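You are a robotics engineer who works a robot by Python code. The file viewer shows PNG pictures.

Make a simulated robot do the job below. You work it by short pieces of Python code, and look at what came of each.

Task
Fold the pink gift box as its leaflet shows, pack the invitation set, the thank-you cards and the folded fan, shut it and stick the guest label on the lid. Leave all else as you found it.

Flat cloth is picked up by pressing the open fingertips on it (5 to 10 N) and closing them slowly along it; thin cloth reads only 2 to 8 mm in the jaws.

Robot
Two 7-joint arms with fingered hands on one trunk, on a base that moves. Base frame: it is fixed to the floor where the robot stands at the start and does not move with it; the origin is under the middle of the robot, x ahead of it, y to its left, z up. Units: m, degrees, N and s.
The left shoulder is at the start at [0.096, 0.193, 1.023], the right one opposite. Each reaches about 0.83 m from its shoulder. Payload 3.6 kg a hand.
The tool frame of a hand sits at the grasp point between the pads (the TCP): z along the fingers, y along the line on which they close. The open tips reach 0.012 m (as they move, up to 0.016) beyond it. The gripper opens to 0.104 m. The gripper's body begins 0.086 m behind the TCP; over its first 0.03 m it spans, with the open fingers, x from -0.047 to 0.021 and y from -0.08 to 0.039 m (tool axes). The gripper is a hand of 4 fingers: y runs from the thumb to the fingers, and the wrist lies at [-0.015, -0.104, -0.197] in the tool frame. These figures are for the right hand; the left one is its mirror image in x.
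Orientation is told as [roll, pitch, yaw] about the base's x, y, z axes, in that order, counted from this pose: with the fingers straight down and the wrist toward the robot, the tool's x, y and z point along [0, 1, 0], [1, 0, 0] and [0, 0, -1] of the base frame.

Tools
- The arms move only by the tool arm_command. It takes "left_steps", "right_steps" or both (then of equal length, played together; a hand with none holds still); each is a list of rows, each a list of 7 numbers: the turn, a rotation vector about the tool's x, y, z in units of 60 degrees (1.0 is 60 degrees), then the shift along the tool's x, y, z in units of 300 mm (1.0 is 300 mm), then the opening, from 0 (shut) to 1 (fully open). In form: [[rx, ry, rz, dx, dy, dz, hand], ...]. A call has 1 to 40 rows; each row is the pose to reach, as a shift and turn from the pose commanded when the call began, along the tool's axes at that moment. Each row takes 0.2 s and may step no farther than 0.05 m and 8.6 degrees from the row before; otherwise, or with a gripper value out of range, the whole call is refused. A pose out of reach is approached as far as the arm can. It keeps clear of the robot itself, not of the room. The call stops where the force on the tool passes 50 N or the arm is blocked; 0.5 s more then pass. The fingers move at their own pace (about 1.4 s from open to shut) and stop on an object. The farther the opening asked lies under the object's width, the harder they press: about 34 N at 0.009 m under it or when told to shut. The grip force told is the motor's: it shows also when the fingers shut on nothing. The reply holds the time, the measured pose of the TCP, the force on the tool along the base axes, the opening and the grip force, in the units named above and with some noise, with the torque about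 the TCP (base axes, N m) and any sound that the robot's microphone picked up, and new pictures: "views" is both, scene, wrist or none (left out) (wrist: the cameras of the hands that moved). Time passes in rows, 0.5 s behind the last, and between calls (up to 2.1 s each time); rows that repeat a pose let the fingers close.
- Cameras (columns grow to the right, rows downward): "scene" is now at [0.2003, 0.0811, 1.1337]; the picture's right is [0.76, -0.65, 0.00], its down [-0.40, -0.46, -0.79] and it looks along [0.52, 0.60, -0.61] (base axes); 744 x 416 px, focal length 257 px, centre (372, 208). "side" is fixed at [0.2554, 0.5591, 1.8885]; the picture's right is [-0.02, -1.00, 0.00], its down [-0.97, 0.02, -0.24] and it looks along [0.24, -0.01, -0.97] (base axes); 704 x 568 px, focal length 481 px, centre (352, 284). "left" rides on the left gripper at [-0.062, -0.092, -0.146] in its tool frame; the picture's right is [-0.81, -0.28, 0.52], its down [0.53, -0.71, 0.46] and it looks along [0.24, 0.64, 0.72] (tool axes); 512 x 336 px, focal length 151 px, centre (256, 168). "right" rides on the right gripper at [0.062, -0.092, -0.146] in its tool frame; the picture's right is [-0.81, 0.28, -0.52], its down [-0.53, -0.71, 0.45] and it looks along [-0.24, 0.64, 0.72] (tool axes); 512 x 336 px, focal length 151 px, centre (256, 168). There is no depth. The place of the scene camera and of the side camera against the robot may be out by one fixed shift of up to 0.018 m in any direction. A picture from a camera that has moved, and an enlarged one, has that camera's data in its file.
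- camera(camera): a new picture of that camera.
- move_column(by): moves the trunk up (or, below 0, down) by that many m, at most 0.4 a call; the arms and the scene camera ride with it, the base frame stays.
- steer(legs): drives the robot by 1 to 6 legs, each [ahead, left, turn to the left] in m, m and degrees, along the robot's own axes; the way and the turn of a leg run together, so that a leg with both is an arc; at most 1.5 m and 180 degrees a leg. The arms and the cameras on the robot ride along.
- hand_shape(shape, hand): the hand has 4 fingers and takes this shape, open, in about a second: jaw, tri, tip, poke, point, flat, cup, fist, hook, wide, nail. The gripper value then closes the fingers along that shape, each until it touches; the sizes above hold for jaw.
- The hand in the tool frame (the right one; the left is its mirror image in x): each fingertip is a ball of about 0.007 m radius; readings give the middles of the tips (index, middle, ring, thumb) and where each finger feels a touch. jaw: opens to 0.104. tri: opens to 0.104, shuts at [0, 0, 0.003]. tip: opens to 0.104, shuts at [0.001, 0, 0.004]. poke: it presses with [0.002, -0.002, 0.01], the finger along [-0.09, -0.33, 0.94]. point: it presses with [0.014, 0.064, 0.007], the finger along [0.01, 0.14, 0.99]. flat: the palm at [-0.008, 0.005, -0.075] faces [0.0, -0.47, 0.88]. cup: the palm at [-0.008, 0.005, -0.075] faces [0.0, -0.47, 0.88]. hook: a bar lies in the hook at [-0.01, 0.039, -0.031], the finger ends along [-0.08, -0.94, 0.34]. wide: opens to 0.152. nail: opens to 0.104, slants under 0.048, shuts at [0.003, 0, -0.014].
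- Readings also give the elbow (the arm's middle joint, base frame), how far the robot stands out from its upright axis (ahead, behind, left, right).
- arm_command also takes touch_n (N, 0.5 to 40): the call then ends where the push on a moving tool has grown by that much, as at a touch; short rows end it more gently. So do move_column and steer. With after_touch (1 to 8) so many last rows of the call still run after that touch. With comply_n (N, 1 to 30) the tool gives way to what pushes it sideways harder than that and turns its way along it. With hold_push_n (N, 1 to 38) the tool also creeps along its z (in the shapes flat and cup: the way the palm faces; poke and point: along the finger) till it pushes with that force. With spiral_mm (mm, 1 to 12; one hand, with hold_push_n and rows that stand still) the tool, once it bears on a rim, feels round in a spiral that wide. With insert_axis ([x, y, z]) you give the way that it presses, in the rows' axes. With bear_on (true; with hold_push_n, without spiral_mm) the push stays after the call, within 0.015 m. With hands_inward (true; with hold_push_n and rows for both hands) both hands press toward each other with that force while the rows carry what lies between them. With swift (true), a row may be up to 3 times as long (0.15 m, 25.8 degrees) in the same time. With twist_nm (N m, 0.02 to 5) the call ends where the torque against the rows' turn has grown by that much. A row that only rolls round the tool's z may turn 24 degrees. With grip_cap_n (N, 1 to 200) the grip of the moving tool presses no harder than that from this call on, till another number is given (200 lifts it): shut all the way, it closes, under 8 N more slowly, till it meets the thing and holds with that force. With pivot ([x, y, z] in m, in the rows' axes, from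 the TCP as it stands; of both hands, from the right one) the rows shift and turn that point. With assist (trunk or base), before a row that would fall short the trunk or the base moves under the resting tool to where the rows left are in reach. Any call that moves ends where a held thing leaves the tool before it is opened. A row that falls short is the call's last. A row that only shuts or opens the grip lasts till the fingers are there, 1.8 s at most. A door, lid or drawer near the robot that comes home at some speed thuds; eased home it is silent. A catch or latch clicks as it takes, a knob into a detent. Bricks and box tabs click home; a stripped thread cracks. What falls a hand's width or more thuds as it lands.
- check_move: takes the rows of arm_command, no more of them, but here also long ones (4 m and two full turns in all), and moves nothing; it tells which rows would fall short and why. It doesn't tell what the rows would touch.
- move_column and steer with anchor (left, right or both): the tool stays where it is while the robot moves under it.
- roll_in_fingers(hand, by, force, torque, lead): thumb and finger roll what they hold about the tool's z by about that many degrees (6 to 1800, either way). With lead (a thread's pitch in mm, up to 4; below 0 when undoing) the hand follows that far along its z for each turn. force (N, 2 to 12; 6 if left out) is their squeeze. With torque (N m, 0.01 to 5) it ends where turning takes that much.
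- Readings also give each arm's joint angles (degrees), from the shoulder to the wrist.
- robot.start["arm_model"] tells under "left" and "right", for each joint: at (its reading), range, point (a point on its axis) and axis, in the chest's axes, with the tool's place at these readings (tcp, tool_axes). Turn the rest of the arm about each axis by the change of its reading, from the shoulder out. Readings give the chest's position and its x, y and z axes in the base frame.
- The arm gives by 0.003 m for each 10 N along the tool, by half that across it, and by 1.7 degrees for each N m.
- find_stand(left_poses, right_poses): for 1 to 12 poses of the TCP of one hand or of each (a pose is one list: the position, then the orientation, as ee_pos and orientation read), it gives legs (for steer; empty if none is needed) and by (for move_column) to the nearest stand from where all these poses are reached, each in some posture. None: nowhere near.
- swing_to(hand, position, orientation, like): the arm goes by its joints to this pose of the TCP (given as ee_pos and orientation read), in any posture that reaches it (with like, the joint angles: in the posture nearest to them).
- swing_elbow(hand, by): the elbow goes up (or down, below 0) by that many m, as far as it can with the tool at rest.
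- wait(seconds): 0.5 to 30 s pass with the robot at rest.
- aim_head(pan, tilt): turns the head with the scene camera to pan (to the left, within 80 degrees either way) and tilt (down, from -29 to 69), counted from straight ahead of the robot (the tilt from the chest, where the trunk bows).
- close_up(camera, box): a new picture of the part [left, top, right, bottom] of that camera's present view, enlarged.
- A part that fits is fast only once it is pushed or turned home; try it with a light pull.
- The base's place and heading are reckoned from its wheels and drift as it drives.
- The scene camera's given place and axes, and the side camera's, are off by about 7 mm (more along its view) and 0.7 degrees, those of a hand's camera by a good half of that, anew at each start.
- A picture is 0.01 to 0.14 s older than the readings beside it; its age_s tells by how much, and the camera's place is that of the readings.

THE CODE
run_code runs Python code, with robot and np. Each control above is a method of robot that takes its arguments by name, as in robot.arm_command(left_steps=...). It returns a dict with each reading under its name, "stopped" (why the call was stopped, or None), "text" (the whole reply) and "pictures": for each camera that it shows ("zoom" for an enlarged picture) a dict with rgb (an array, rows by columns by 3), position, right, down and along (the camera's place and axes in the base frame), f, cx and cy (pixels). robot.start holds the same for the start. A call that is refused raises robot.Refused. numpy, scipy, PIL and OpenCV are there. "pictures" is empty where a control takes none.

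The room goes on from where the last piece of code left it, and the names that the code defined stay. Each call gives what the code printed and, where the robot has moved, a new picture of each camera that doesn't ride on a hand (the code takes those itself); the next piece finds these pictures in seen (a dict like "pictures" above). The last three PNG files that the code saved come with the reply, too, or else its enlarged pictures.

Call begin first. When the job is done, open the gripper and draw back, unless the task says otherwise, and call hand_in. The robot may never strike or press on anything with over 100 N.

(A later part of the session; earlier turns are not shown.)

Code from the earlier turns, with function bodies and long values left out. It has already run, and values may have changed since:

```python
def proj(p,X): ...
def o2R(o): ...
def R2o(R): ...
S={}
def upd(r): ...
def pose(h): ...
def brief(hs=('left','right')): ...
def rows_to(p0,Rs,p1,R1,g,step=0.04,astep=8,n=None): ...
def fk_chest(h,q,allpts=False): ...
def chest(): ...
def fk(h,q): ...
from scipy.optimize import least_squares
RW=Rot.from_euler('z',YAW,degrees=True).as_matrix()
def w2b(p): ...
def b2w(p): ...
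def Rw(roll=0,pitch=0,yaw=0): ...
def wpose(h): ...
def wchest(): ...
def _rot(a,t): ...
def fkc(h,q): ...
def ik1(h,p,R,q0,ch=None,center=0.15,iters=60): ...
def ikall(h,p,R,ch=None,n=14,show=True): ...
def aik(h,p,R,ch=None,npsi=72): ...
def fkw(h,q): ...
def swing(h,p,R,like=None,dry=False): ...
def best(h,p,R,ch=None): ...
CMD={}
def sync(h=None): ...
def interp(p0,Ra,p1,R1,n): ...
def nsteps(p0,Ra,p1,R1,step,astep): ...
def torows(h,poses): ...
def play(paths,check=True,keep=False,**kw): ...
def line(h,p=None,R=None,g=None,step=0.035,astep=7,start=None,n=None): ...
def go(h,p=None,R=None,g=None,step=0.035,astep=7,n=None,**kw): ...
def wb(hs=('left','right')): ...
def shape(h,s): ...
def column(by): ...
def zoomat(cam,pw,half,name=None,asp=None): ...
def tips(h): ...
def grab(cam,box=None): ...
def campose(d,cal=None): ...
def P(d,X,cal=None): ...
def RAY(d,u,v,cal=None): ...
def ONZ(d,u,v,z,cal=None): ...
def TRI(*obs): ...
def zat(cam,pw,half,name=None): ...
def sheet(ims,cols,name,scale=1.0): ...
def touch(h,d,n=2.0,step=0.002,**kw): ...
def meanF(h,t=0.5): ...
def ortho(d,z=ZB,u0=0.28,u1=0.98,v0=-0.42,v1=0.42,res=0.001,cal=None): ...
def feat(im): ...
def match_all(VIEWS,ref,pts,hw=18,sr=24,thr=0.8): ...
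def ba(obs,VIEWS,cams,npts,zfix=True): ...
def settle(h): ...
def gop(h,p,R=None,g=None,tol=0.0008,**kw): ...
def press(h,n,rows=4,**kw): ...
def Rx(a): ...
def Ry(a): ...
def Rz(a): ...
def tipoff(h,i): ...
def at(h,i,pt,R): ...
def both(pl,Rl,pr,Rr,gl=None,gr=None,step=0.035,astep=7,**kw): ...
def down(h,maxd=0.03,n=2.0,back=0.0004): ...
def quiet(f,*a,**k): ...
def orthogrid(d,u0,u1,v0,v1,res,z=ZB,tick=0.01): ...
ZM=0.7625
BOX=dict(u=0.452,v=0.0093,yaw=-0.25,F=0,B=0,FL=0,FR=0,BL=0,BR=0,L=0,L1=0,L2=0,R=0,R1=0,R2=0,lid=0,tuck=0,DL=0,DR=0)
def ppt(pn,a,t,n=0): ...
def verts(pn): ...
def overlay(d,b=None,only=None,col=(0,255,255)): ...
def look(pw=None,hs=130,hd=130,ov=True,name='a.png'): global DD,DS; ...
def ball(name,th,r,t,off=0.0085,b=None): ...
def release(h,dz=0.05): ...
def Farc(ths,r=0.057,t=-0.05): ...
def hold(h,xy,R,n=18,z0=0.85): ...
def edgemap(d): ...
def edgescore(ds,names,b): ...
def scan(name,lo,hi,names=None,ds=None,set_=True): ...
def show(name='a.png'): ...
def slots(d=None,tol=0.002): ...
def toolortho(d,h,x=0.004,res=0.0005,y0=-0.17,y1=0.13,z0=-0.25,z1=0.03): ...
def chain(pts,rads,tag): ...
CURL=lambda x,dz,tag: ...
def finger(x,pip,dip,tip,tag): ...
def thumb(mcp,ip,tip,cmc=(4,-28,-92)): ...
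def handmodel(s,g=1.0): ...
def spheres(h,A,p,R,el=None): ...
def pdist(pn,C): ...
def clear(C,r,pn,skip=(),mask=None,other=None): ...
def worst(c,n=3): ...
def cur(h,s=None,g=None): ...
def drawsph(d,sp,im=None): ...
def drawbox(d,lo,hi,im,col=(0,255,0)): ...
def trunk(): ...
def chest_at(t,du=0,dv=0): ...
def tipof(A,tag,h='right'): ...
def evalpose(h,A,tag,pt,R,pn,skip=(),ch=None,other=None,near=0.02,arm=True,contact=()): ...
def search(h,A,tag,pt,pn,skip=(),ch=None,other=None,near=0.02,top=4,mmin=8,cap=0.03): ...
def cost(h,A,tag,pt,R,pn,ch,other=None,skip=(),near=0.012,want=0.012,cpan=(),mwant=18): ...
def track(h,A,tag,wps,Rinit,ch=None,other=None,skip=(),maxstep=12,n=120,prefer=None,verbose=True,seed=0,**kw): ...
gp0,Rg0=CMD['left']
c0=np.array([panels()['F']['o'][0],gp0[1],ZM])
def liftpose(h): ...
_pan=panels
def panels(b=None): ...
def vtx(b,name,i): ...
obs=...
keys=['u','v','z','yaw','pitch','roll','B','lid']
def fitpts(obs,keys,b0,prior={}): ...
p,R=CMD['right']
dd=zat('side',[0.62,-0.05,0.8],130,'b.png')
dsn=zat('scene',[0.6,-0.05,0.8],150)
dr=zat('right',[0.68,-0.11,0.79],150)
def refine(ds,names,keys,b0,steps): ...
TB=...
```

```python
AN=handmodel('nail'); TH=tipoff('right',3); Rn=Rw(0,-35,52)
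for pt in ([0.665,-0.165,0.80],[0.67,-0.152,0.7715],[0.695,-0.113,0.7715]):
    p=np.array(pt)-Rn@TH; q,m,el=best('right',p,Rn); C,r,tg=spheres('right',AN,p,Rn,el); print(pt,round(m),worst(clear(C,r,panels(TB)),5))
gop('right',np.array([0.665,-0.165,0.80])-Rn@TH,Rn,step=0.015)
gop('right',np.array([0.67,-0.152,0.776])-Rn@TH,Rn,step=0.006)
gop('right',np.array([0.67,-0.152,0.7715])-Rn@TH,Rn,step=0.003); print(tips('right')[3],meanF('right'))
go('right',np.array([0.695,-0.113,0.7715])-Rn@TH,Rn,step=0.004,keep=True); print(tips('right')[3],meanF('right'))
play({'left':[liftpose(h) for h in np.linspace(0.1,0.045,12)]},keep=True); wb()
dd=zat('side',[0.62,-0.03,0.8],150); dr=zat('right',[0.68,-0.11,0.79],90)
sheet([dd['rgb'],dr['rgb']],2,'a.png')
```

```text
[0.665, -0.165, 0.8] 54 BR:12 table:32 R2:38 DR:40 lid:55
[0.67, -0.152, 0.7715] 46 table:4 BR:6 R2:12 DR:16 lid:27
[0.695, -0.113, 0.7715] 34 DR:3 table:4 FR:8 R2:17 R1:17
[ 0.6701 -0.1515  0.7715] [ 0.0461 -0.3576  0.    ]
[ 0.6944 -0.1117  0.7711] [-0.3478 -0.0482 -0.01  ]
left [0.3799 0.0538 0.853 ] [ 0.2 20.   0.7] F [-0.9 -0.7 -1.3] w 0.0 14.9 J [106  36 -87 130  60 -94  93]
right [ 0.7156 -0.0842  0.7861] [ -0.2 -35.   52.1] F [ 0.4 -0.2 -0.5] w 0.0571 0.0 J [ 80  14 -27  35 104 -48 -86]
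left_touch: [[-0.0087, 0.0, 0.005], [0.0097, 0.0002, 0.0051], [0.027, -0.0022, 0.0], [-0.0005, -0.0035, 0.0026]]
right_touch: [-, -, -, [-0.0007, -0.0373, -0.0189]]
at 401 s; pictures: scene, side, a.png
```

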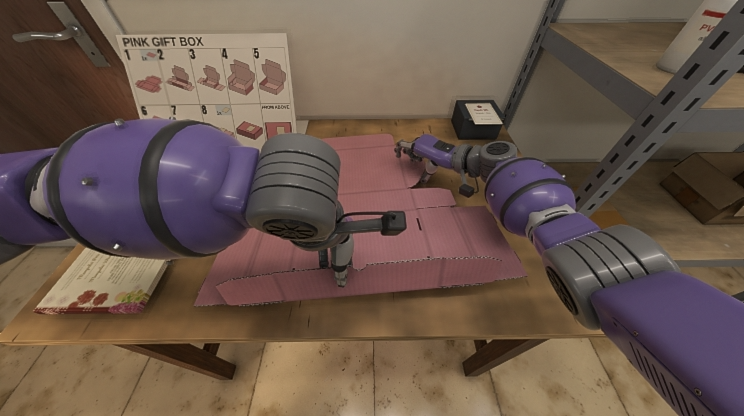

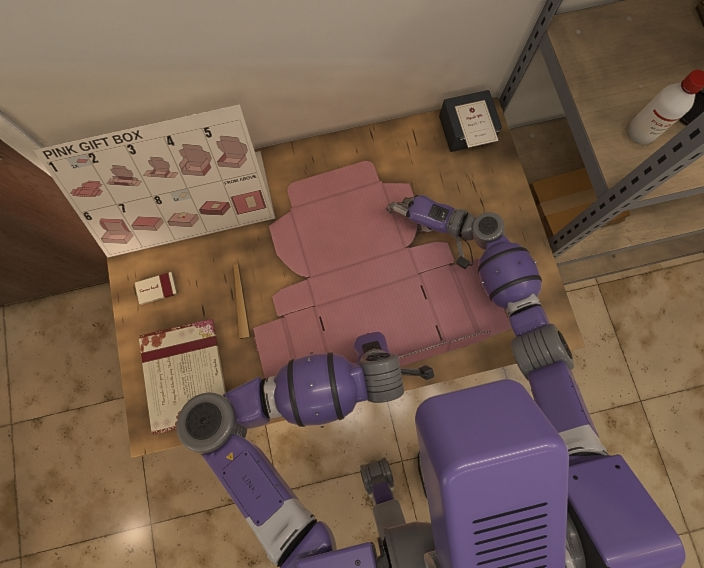

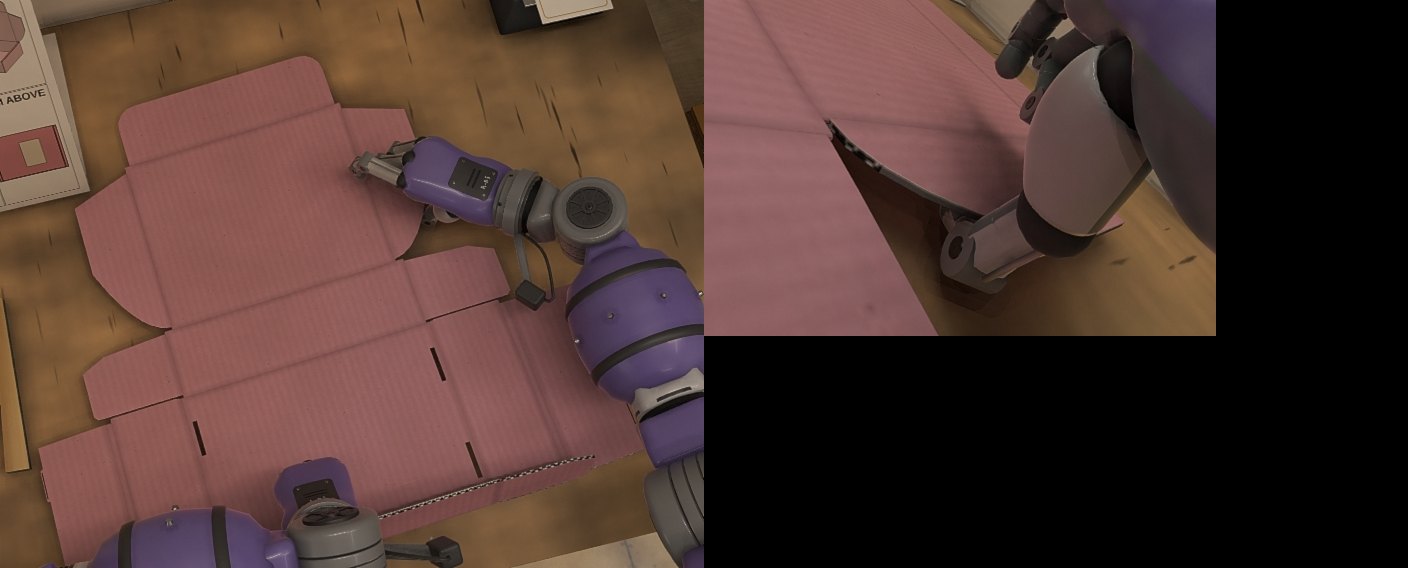

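```python
play({'left':[liftpose(h) for h in np.linspace(0.042,0.003,12)]},keep=True); print(meanF('left'))
go('left',g=0.4,n=5,keep=True); p,R=CMD['left']; go('left',p-0.05*R[:,2]+[0.01,0,0],R,step=0.012); go('left',[0.47,0.2,0.9],Rw(0,0,-30))
go('left',g=0.0,n=6,grip_cap_n=200)
BOX.update(u=0.459,v=0.028,yaw=3); look(hs=200,hd=170); slots(DD); dr=zat('right',[0.68,-0.11,0.79],150)
BOX.update(z=ZM,pitch=0,roll=0,B=6,lid=0)
TB=refine([DS,DD,dr],['DR','BR','tuck','DL','BL','L2','R2'],['z','pitch','roll','B','lid','DR'],BOX,[0.001,0.5,0.5,1.5,1.5,2])
sheet([overlay(DS,TB),overlay(DD,TB),overlay(dr,TB)],2,'a.png'); wb()
```

```text
[ 0.1159 -0.1271 -0.3   ]
floor [0.4612 0.0265 3.7489] from 2 slots
{'z': 0.7665, 'pitch': -0.7325, 'roll': -1.9636, 'B': 3.9814, 'lid': -2.4259, 'DR': 3.2719} 0.68
left [0.4678 0.1991 0.9004] [  0.    0.3 -29.7] F [ 0.7  0.5 -1.3] w 0.0002 34.1 J [110  72 -87 127  65 -54  32]
right [ 0.7156 -0.0841  0.7859] [  0.2 -34.7  51.9] F [ 0.1  0.6 -0.7] w 0.0567 0.0 J [ 81  15 -30  34 106 -48 -86]
right_touch: [-, -, -, [-0.0004, -0.0402, -0.0197]]
at 412 s; pictures: scene, side, a.png
```

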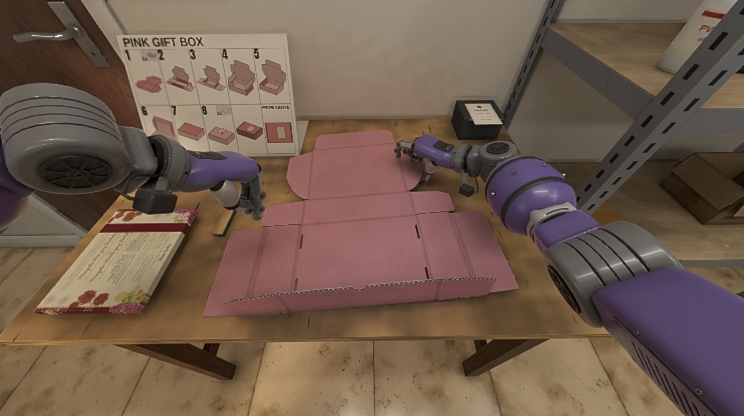

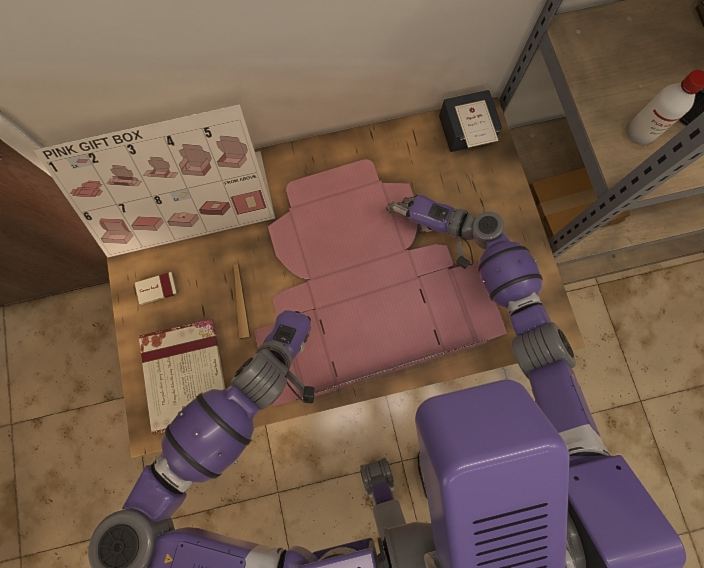

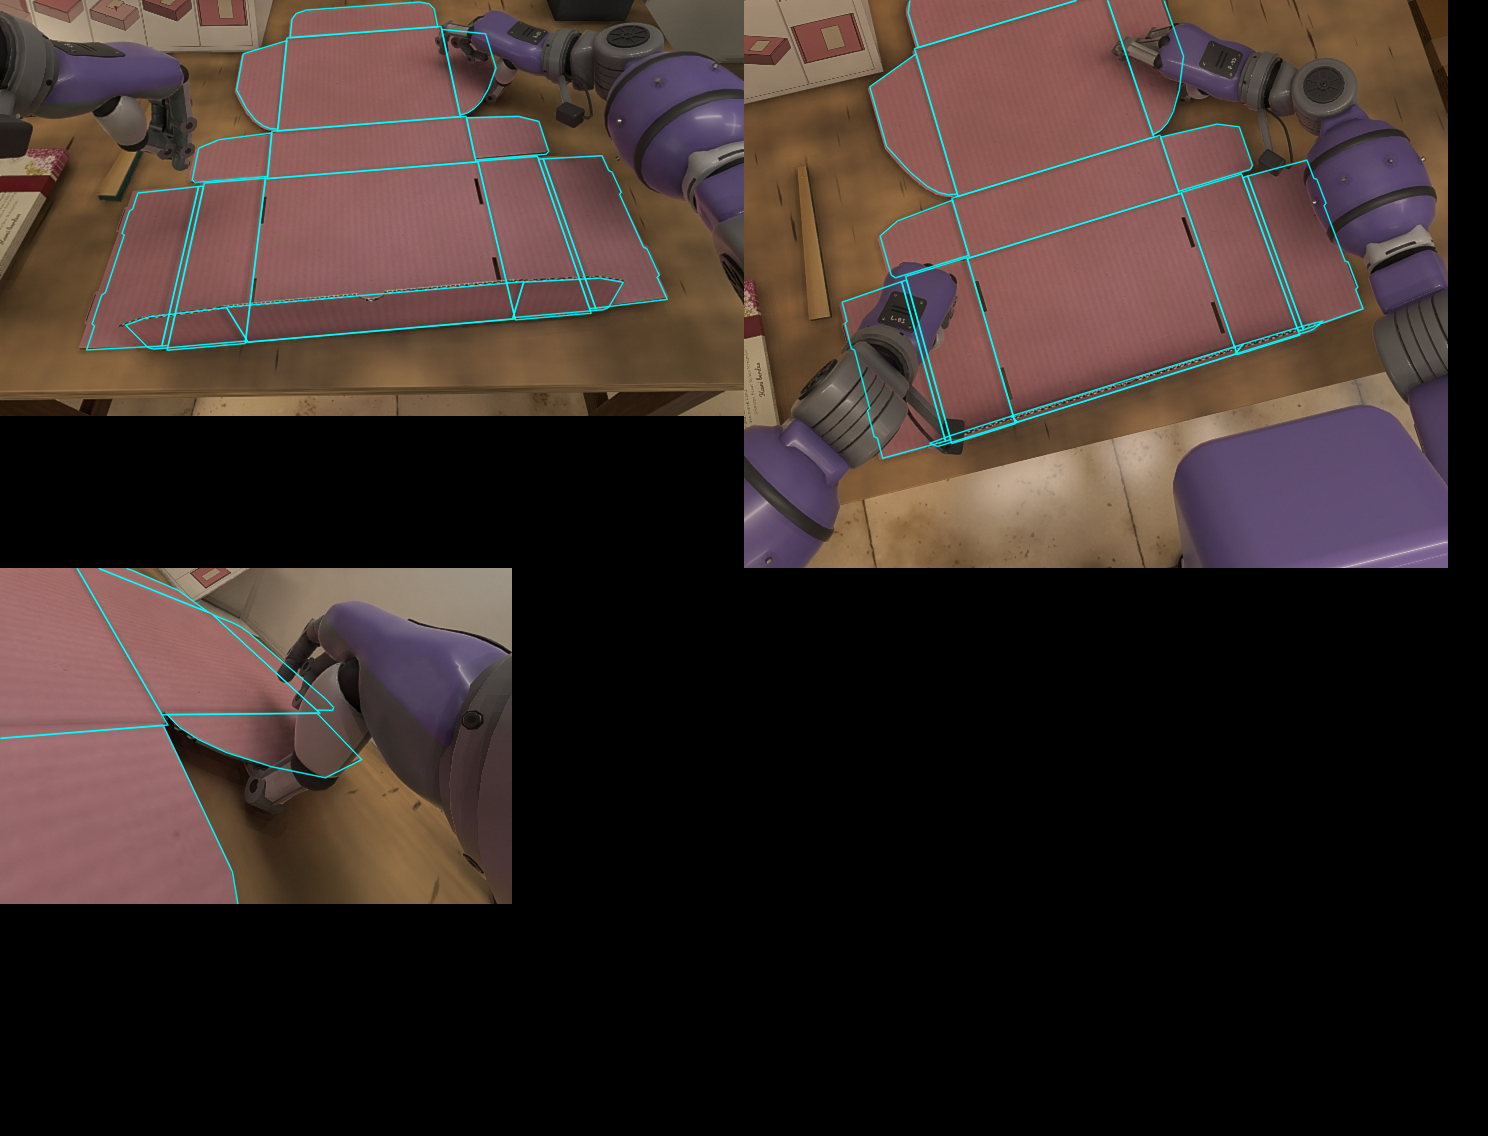

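```python
def bpt(x,y,z=0): return np.array([BOX['u'],BOX['v'],ZM])+Rz(BOX['yaw'])@np.array([x,y,z])
hold('left',bpt(0.0,0.025)[:2],Rw(0,0,-45),n=20,z0=0.88)
look(hs=200,hd=170); slots(DD); BOX.update(z=ZM,pitch=0,roll=0)
pn=panels(dict(BOX,B=7,lid=0,DR=3))['DR']; d=tips('right')[3]-pn['o']; print('ball on flap',d@pn['a'],d@pn['t'],d@pn['n'])
LH=cur('left'); wps=[];STS=[]
for th in (8,15,25,35,45,55,65,75,85,92):
    f=min(1,th/35);b=dict(BOX,B=th,lid=10*f,DR=14*f);pn=panels(b);wps.append((ppt(pn['DR'],0.034,0.064,-0.0089),pn));STS.append(b)
    print(th,worst(clear(LH[0],LH[1],pn,skip=('base','table')),2))
TR=track('right',AN,3,wps,CMD['right'][1],other=LH,near=0.03,maxstep=14)
```

```text
hold [-0.8  1.5 19.7] [0.4617 0.0502 0.7725]
floor [0.4606 0.0289 3.8706] from 3 slots
ball on flap 0.035767349768624286 0.05434411171061386 -0.0076091101304231225
8 B:55 F:58
15 B:54 F:58
25 B:54 F:58
35 B:54 F:58
45 B:54 F:58
55 B:54 F:58
65 B:54 F:58
75 B:50 F:58
85 B:43 lid:47
92 lid:35 B:38
0 [ 0.704 -0.109  0.777] [  0. -35.  52.] J 0.0 m 27 DR:0 lid:17 table:23 B:40 [ 86.  15. -43.  29. -58.  45.  89.]
1 [ 0.7   -0.11   0.798] [  0. -35.  52.] J 0.0 m 37 DR:1 lid:12 table:43 B:44 [ 85.  20. -47.  40. -59.  42.  97.]
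2 [ 0.689 -0.111  0.825] [ -3. -40.  56.] J 0.1 m 48 DR:1 lid:10 B:48 BR:53 [ 82.  25. -46.  51. -56.  40.  95.]
3 [ 0.673 -0.112  0.849] [-14. -45.  66.] J 0.2 m 53 DR:0 lid:10 B:51 tuck:55 [ 77.  30. -43.  63. -52.  39.  88.]
4 [ 0.656 -0.113  0.866] [-27. -48.  77.] J 0.2 m 54 DR:-0 lid:10 B:51 tuck:55 [ 69.  32. -35.  72. -52.  38.  80.]
5 [ 0.637 -0.115  0.88 ] [-42. -49.  89.] J 0.2 m 57 DR:-0 lid:10 B:52 tuck:55 [ 64.  34. -33.  80. -46.  37.  66.]
6 [ 0.616 -0.116  0.89 ] [-57. -49. 100.] J 0.2 m 58 DR:-0 lid:10 B:52 tuck:55 [ 57.  36. -30.  86. -36.  36.  50.]
7 [ 0.593 -0.118  0.897] [-71. -46. 111.] J 0.2 m 54 DR:-0 lid:10 B:52 FR:52 [ 52.  37. -28.  90. -28.  39.  34.]
8 [ 0.569 -0.119  0.899] [-83. -42. 120.] J 0.2 m 52 DR:-0 lid:10 R2:35 FR:36 [ 49.  41. -32.  92. -14.  43.  13.]
9 [ 0.552 -0.12   0.898] [-90. -37. 125.] J 0.1 m 51 DR:-0 lid:11 R2:20 table:23 [ 47.  41. -32.  92. -13.  47.   3.]
at 420 s; pictures: scene, side, a.png
```

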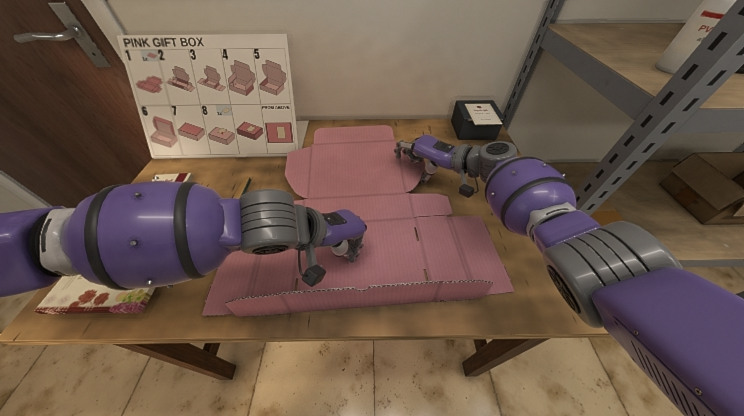

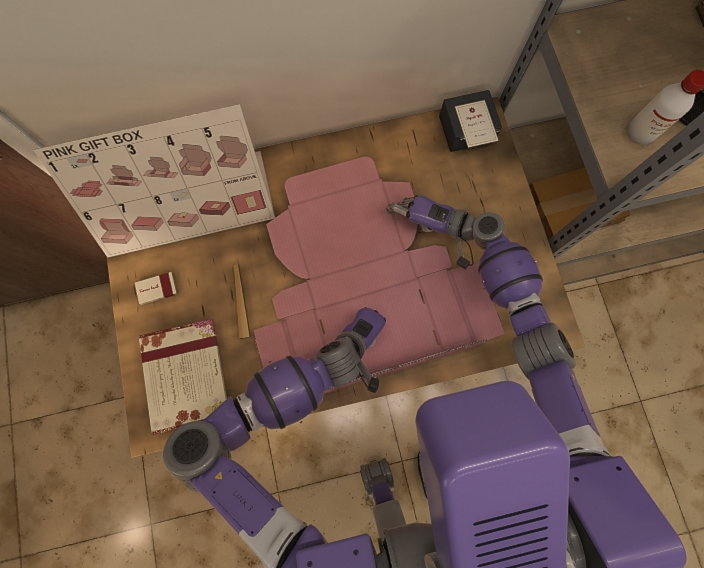

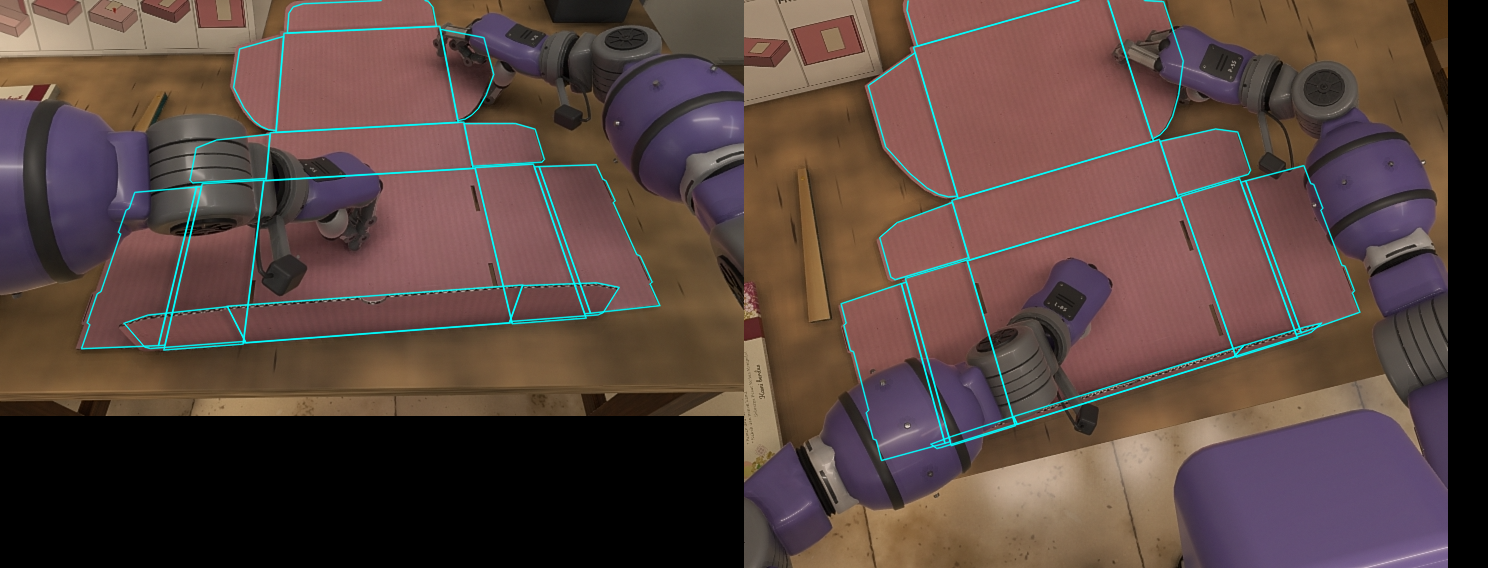

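```python
def dens(h,poses,step=0.008,astep=4,g=None):
    out=[];prev=CMD[h]
    for e in poses:
        out+=line(h,e[0],e[1],e[2] if len(e)>2 else g,step,astep,start=prev);prev=e
    return out
TR2=[(p+0.002*pn['DR']['a']-0.002*pn['DR']['t'],R) for (p,R),(pt,pn) in zip(TR,wps)]
play({'right':dens('right',TR2[:3])},keep=True); print(meanF('right').round(1),(RW.T@S['left_mean force']).round(1),S['right_touch'])
play({'right':dens('right',TR2[3:5])},keep=True); print(meanF('right').round(1),(RW.T@S['left_mean force']).round(1),S['right_touch'])
look([0.58,0.02,0.85],hs=200,hd=170); slots(DD); dr=zat('right',tips('right')[3],120)
TB=refine([DS,DD,dr],['DR','BR','tuck','DL','BL'],['B','lid','DR','tuck'],dict(BOX,B=45,lid=10,DR=14),[2,3,3,1])
sheet([overlay(DS,TB),overlay(DD,TB),overlay(dr,TB)],2,'a.png')
```

```text
[ 0.7 -1.  -2.5] [-1.   1.6 19.3] [None, None, None, [0.002, -0.0383, -0.0167]]
[ 1.5 -2.1 -2.6] [-1.1  1.7 19.6] [None, None, None, [0.0028, -0.0345, -0.0125]]
floor [0.4606 0.0289 3.9499] from 3 slots
{'B': 46.5645, 'lid': 5.5843, 'DR': 15.1857, 'tuck': 1.9494} 0.71
at 425 s; pictures: scene, side, a.png
```

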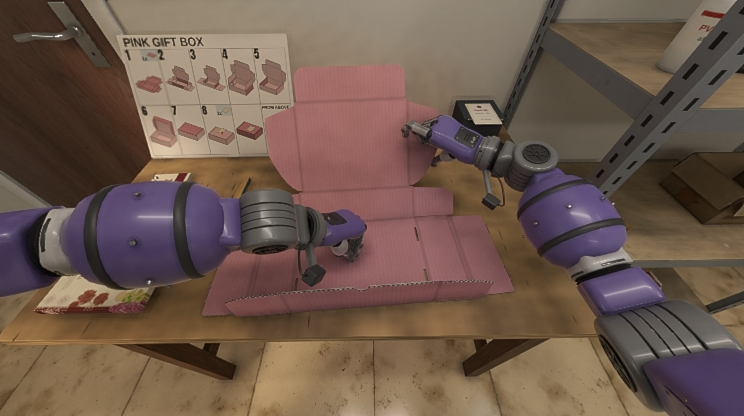

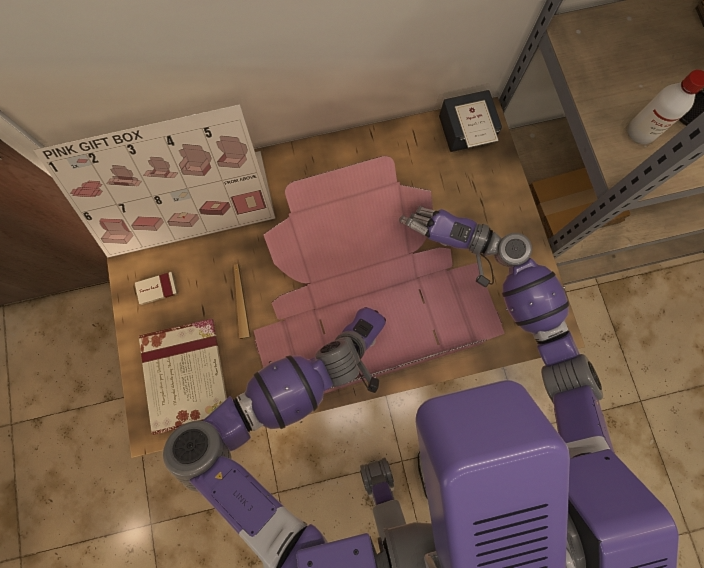

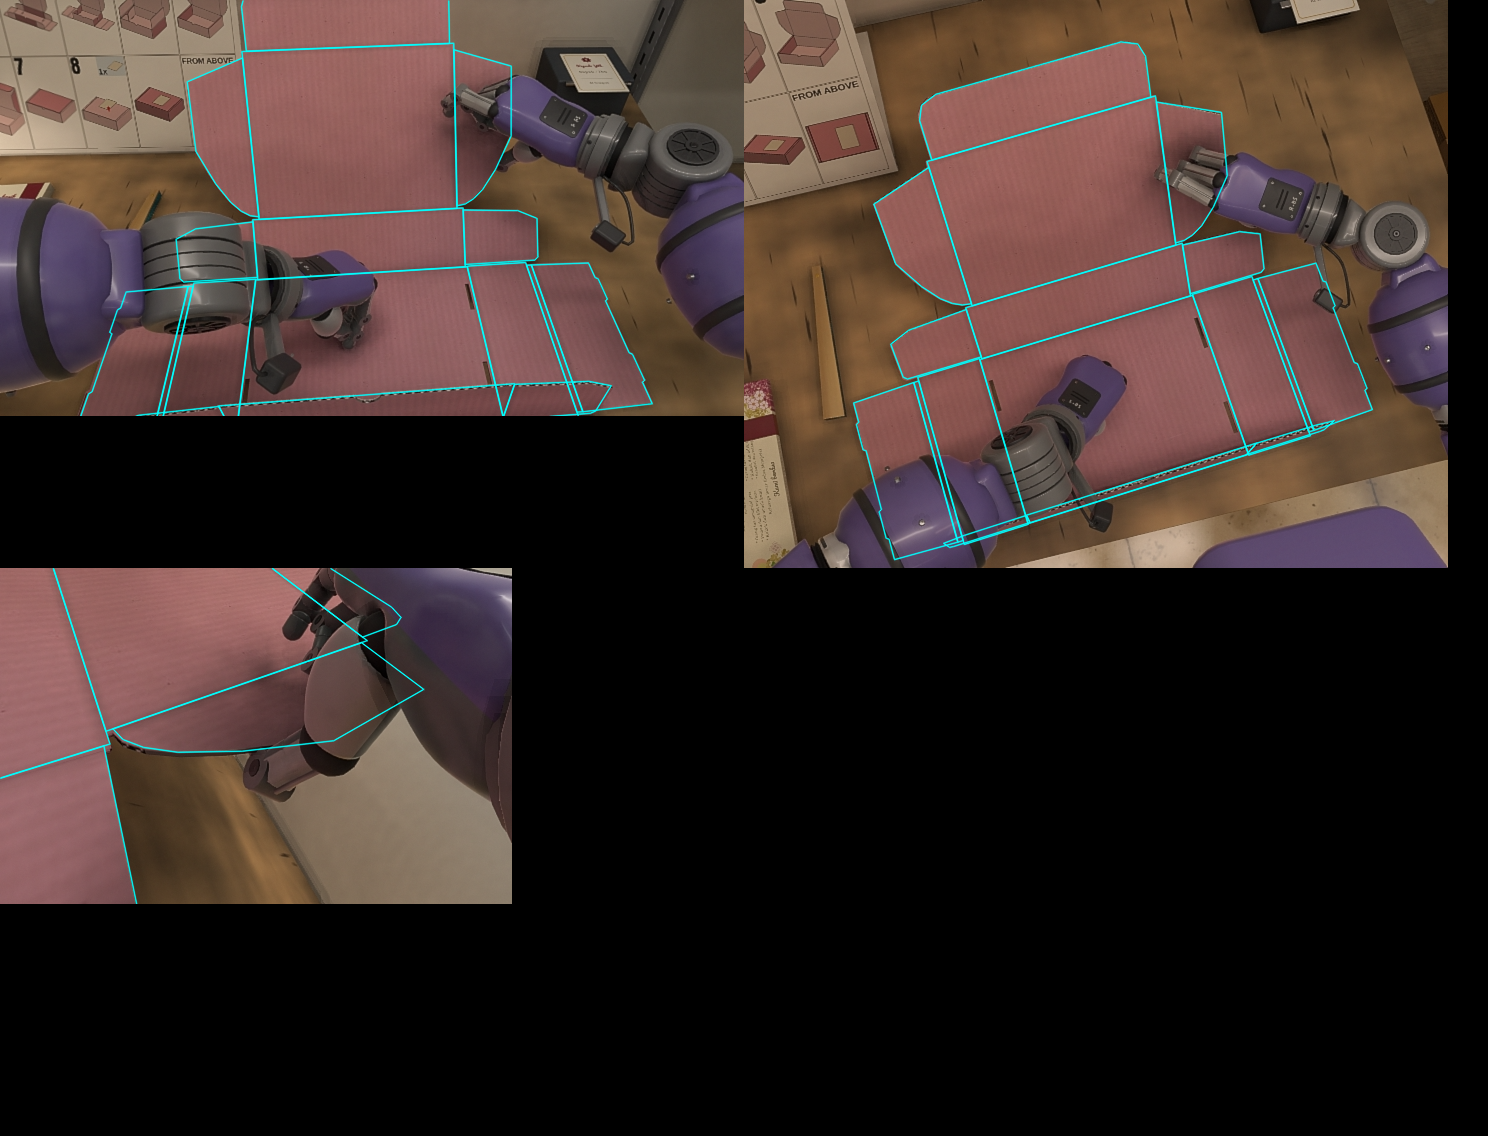

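```python
play({'right':dens('right',TR2[5:8])},keep=True); print(meanF('right').round(1),(RW.T@S['left_mean force']).round(1),S['right_touch'])
play({'right':dens('right',TR2[8:])},keep=True); print(meanF('right').round(1),(RW.T@S['left_mean force']).round(1),S['right_touch'])
look([0.53,0.02,0.88],hs=230,hd=170); slots(DD); dr=zat('right',tips('right')[3],150)
TB=refine([DS,DD,dr],['DR','BR','tuck','DL','BL'],['B','lid','DR','tuck'],dict(BOX,B=92,lid=10,DR=14),[2,3,3,1])
sheet([overlay(DS,TB),overlay(DD,TB),overlay(dr,TB)],2,'a.png'); wb()
```

```text
[ 2.  -1.4 -1.9] [-0.7  1.6 19.6] [None, None, None, [0.0032, -0.034, -0.0119]]
[ 2.3 -1.3 -0.5] [-0.8  1.5 19. ] [None, None, None, [0.0039, -0.0332, -0.0129]]
floor [0.4606 0.0288 4.0013] from 3 slots
{'B': 93.0043, 'lid': 5.0543, 'DR': 18.5188, 'tuck': 0.6432} 0.74
left [0.4618 0.0501 0.7724] [  0.1  -0.8 -45.2] F [-1.   2.5 18.2] w 0.0002 33.8 J [ 96  45 -94 116  41 -47  40]
right [ 0.543  -0.0919  0.9162] [-90.2 -36.8 124.8] F [ 1.5 -2.  -0.7] w 0.057 0.0 J [  39   16    0   92  125  -64 -148]
right_touch: [-, -, -, [0.0039, -0.0332, -0.0129]]
at 431 s; pictures: scene, side, a.png
```

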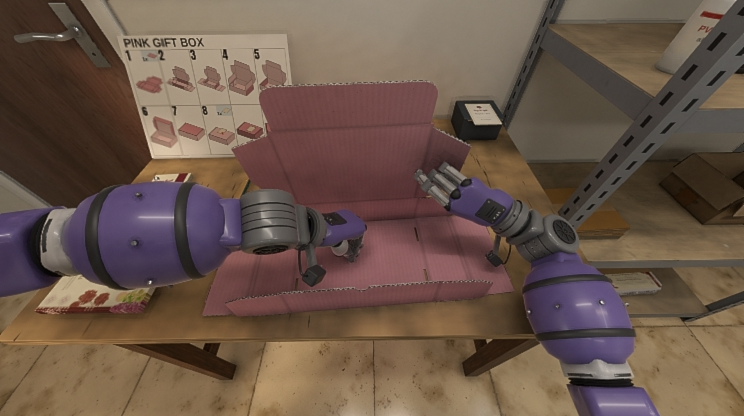

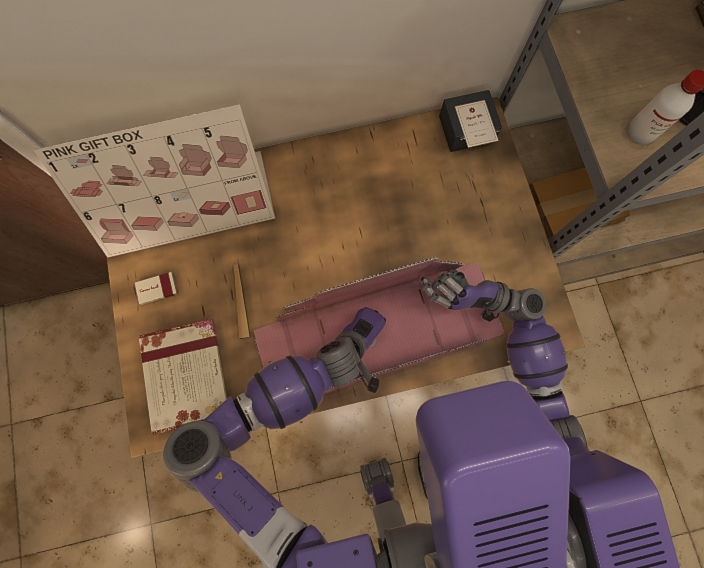

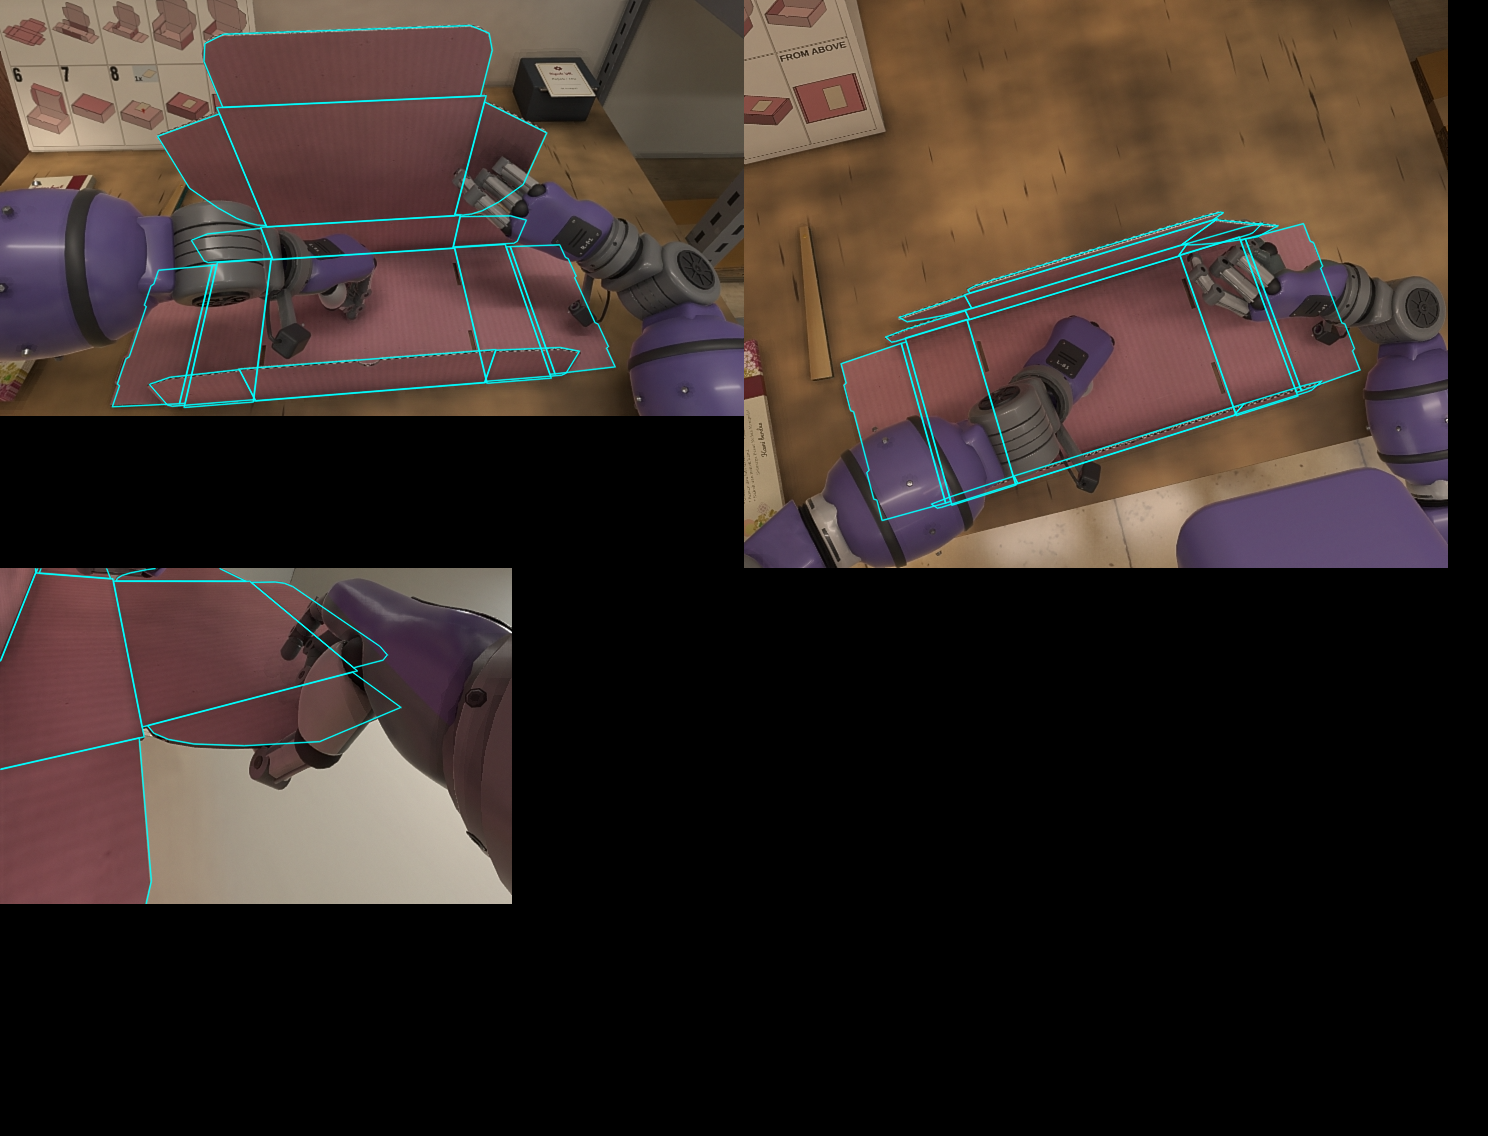

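```python
AJ0=handmodel('jaw',0.0)
bmax=dict(BOX,B=124,lid=8,DR=18,DL=0);pnm=panels(bmax)
res=[]
for x in (-0.06,-0.05,-0.04,-0.03,-0.02):
  for y in (0.03,0.06,0.09):
    for yaw in (-30,-45,-60,-75,-90):
      for pit in (0,-15,-30):
        for lean in (0,-15,-25):
            R=Rz(BOX['yaw'])@Ry(lean)@Rw(0,pit,yaw); p=bpt(x,y,0.0015+0.011)
            C,r,tg=spheres('left',AJ0,p,R); m=np.linalg.norm(C-p,axis=1)>0.035
            c=clear(C,r,pnm,mask=m); res.append((min(c.values()),x,y,yaw,pit,lean,worst(c),-R[2,2]))
res.sort(key=lambda r:-r[0])
for r in res[:12]: print(r)
for r in [r for r in res if r[-1]>0.93][:6]: print(r)
```

```text
(np.float64(0.015230448951629132), -0.04, 0.09, -75, -30, 0, 'DL:15 lid:15 FL:16', np.float64(0.8660254037844387))
(np.float64(0.014719895661167343), -0.04, 0.09, -90, -30, -15, 'F:15 FL:16 DL:20', np.float64(0.8365163037378079))
(np.float64(0.014381516589666653), -0.04, 0.06, -75, -30, 0, 'FL:14 F:15 lid:15', np.float64(0.8660254037844387))
(np.float64(0.013715180778672523), -0.03, 0.09, -90, -30, -15, 'DL:14 FL:14 lid:16', np.float64(0.8365163037378079))
(np.float64(0.012981359742047062), -0.03, 0.09, -75, -15, -15, 'F:13 FL:14 lid:16', np.float64(0.9156751133619655))
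(np.float64(0.012555365758840064), -0.06, 0.09, -90, -30, 0, 'FL:13 F:14 DL:19', np.float64(0.8660254037844388))
(np.float64(0.0123068167907928), -0.06, 0.06, -90, -30, 0, 'F:12 FL:12 DL:13', np.float64(0.8660254037844388))
(np.float64(0.012224839703015085), -0.05, 0.09, -90, -30, 0, 'DL:12 lid:17 base:22', np.float64(0.8660254037844388))
(np.float64(0.012031566061277935), -0.02, 0.09, -75, 0, -25, 'DL:12 F:14 FL:14', np.float64(0.90630778703665))
(np.float64(0.011540525645853087), -0.03, 0.09, -90, -15, -25, 'F:12 FL:12 DL:13', np.float64(0.875426098065593))
(np.float64(0.011418663751226278), -0.04, 0.03, -75, -30, 0, 'F:11 FL:13 DL:13', np.float64(0.8660254037844387))
(np.float64(0.011397084531277638), -0.02, 0.09, -90, -30, -25, 'FL:11 F:18 DL:18', np.float64(0.784885567221396))
(np.float64(0.011145449961129315), -0.04, 0.09, -60, -15, 0, 'F:11 lid:11 FL:11', np.float64(0.9659258262890682))
(np.float64(0.0098179600506054), -0.03, 0.09, -60, 0, -15, 'lid:10 F:12 DL:13', np.float64(0.9659258262890682))
(np.float64(0.009602845838085489), -0.03, 0.06, -60, 0, -15, 'DL:10 lid:10 F:12', np.float64(0.9659258262890682))
(np.float64(0.007586713974399315), -0.03, 0.09, -45, 0, -15, 'F:8 lid:10 FL:13', np.float64(0.9659258262890682))
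(np.float64(0.007586713974399311), -0.03, 0.03, -45, 0, -15, 'F:8 lid:10 tuck:17', np.float64(0.9659258262890682))
(np.float64(0.007586713974399311), -0.03, 0.06, -45, 0, -15, 'F:8 lid:10 base:23', np.float64(0.9659258262890682))
at 431 s; pictures: none, as the robot has not moved
```

```python
RL=Rz(BOX['yaw'])@Ry(-15)@Rw(0,0,-60); pL=bpt(-0.03,0.04,0.0125); q,m,el=best('left',pL,RL); print(np.round(q),m,el)
LH2=spheres('left',AJ0,pL,RL,el); mk=np.linalg.norm(LH2[0]-pL,axis=1)>0.035; print(worst(clear(LH2[0],LH2[1],pnm,mask=mk),5))
wps2=[]
for th in (93,100,108,116,124):
    b=dict(BOX,B=th,lid=6,DR=18);pn=panels(b);wps2.append((ppt(pn['DR'],0.036,0.064,-0.0089),pn))
TR3=track('right',AN,3,wps2,CMD['right'][1],other=LH2,near=0.03,maxstep=16,n=200,want=0.008)
```

```text
[ 48.  42. -46. 128.  29. -59.   0.] 16.498354797010393 [0.1668 0.391  0.9083]
tuck:2 lid:3 DL:6 F:12 base:23
0 [ 0.552 -0.122  0.898] [-90. -37. 125.] J 0.0 m 51 DR:2 lid:17 R2:20 table:23 [ 46.  41. -32.  92. -13.  48.   3.]
1 [ 0.535 -0.123  0.895] [-94. -34. 127.] J 0.0 m 50 DR:1 R2:10 table:13 lid:14 [ 43.  42. -30.  94. -12.  50.  -3.]
2 [ 0.517 -0.125  0.889] [-93. -24. 125.] J 0.2 m 45 DR:-0 R2:9 table:12 lid:13 [ 39.  44. -28.  98. -19.  48.  -5.]
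3 [ 0.5   -0.126  0.881] [-93. -12. 129.] J 0.4 m 44 DR:-1 R2:8 table:11 lid:20 [ 37.  45. -26. 100. -30.  51.  -6.]
4 [ 0.484 -0.127  0.87 ] [-93.  -1. 135.] J 0.4 m 45 DR:0 R2:10 table:12 FR:17 [ 41.  50. -31.  98. -33.  57. -13.]
at 431 s; pictures: none, as the robot has not moved
```

```python
play({'right':dens('right',TR2[8:3:-1],step=0.012,astep=6)},keep=True); print(meanF('right').round(1),S.get('right_touch') if 'right_touch' in S['text'] else None)
release('left',0.015)
go('left',pL+[0,0,0.014],RL,step=0.01); quiet(touch,'left',[0,0,-0.02],n=2,step=0.001)
def bear(h,n,maxit=4):
    """push straight down till the force is about n"""
    for i in range(maxit):
        F=meanF(h)
        if F[2]>n-2: break
        p,R=CMD[h]; go(h,p+[0,0,-min(0.005,(n-F[2])*0.00033)],R,n=3,keep=True)
    print('bear',meanF(h).round(1),wpose(h)[0])
bear('left',20)
look([0.55,0.02,0.85],hs=230,hd=170); slots(DD)
TB=refine([DS,DD],['DR','BR','tuck','DL','BL'],['B','lid','DR','tuck'],dict(BOX,B=55,lid=-2,DR=3),[2,2,2,1]); BOX.update(TB); show()
```

```text
[ 0.  -2.5 -1.2] [None, None, None, [-0.0018, -0.0439, -0.0263]]
bear [-0.8  1.2 18.2] [0.4294 0.0637 0.7746]
floor [0.4599 0.0302 4.2724] from 3 slots
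{'B': 54.1644, 'lid': -2.1486, 'DR': 7.6569, 'tuck': 2.511} 0.99
at 445 s; pictures: scene, side, a.png
```

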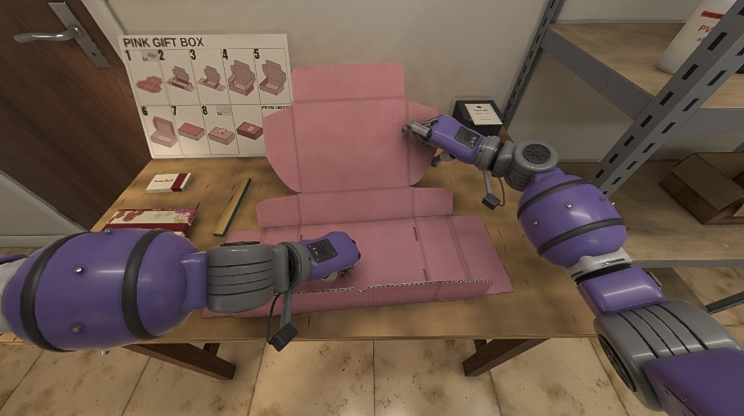

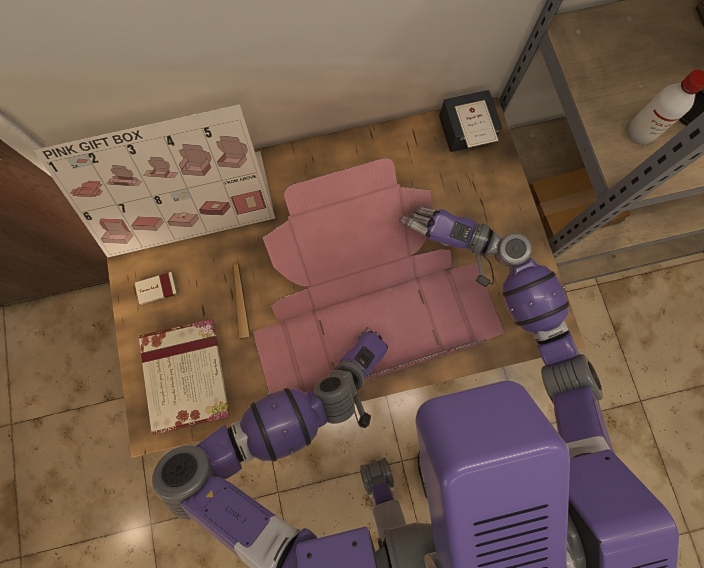

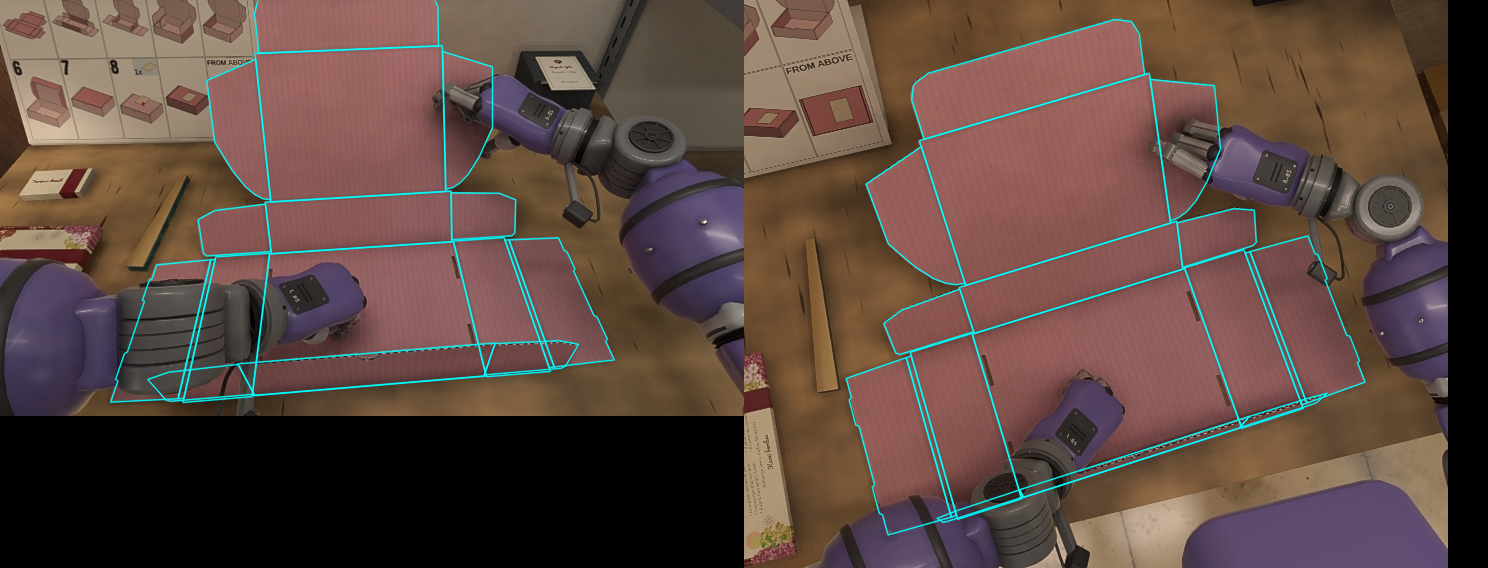

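```python
LH2=cur('left'); mk=np.linalg.norm(LH2[0]-wpose('left')[0],axis=1)>0.035
for th in(116,124): print(th,worst(clear(LH2[0],LH2[1],panels(dict(BOX,B=th,lid=7)),mask=mk),4))
off=np.array([0,0.0015,0])
A_=[(p+off,R) for p,R in TR2[5:9]]+[(p+off,R) for p,R in TR3]
play({'right':dens('right',A_[:-1])},keep=True); print(meanF('right').round(1),(RW.T@S['left_mean force']).round(1),S['right_touch'])
look([0.47,0.02,0.9],hs=300,hd=170); dr=zat('right',tips('right')[3],150)
TB=refine([DS,DD,dr],['DR','BR','tuck','DL','BL'],['B','lid','DR','tuck'],dict(BOX,B=116,lid=6,DR=18),[2,3,3,1])
sheet([overlay(DS,TB),overlay(DD,TB),overlay(dr,TB)],2,'a.png'); wb()
```

```text
116 F:14 base:22 table:25 lid:31
124 tuck:3 lid:5 DL:8 F:14
[ 2.5 -1.6 -0.6] [-0.1 -0.1 17.9] [None, None, None, [-0.0044, -0.0427, -0.0321]]
{'B': 117.6446, 'lid': 2.4981, 'DR': 15.996, 'tuck': -0.6504} 0.87
left [0.4291 0.0633 0.7749] [ 13.2  -8.2 -56.9] F [-0.2  0.5 17.4] w 0.0002 34.2 J [ 89  52 -94 128  19 -45  38]
right [ 0.483  -0.093   0.8889] [-93.4 -12.3 129. ] F [ 3.  -1.8 -0.3] w 0.0569 0.1 J [  31   21    1  100  118  -70 -164]
right_touch: [-, -, -, [-0.0044, -0.0427, -0.0321]]
at 452 s; pictures: scene, side, a.png
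```

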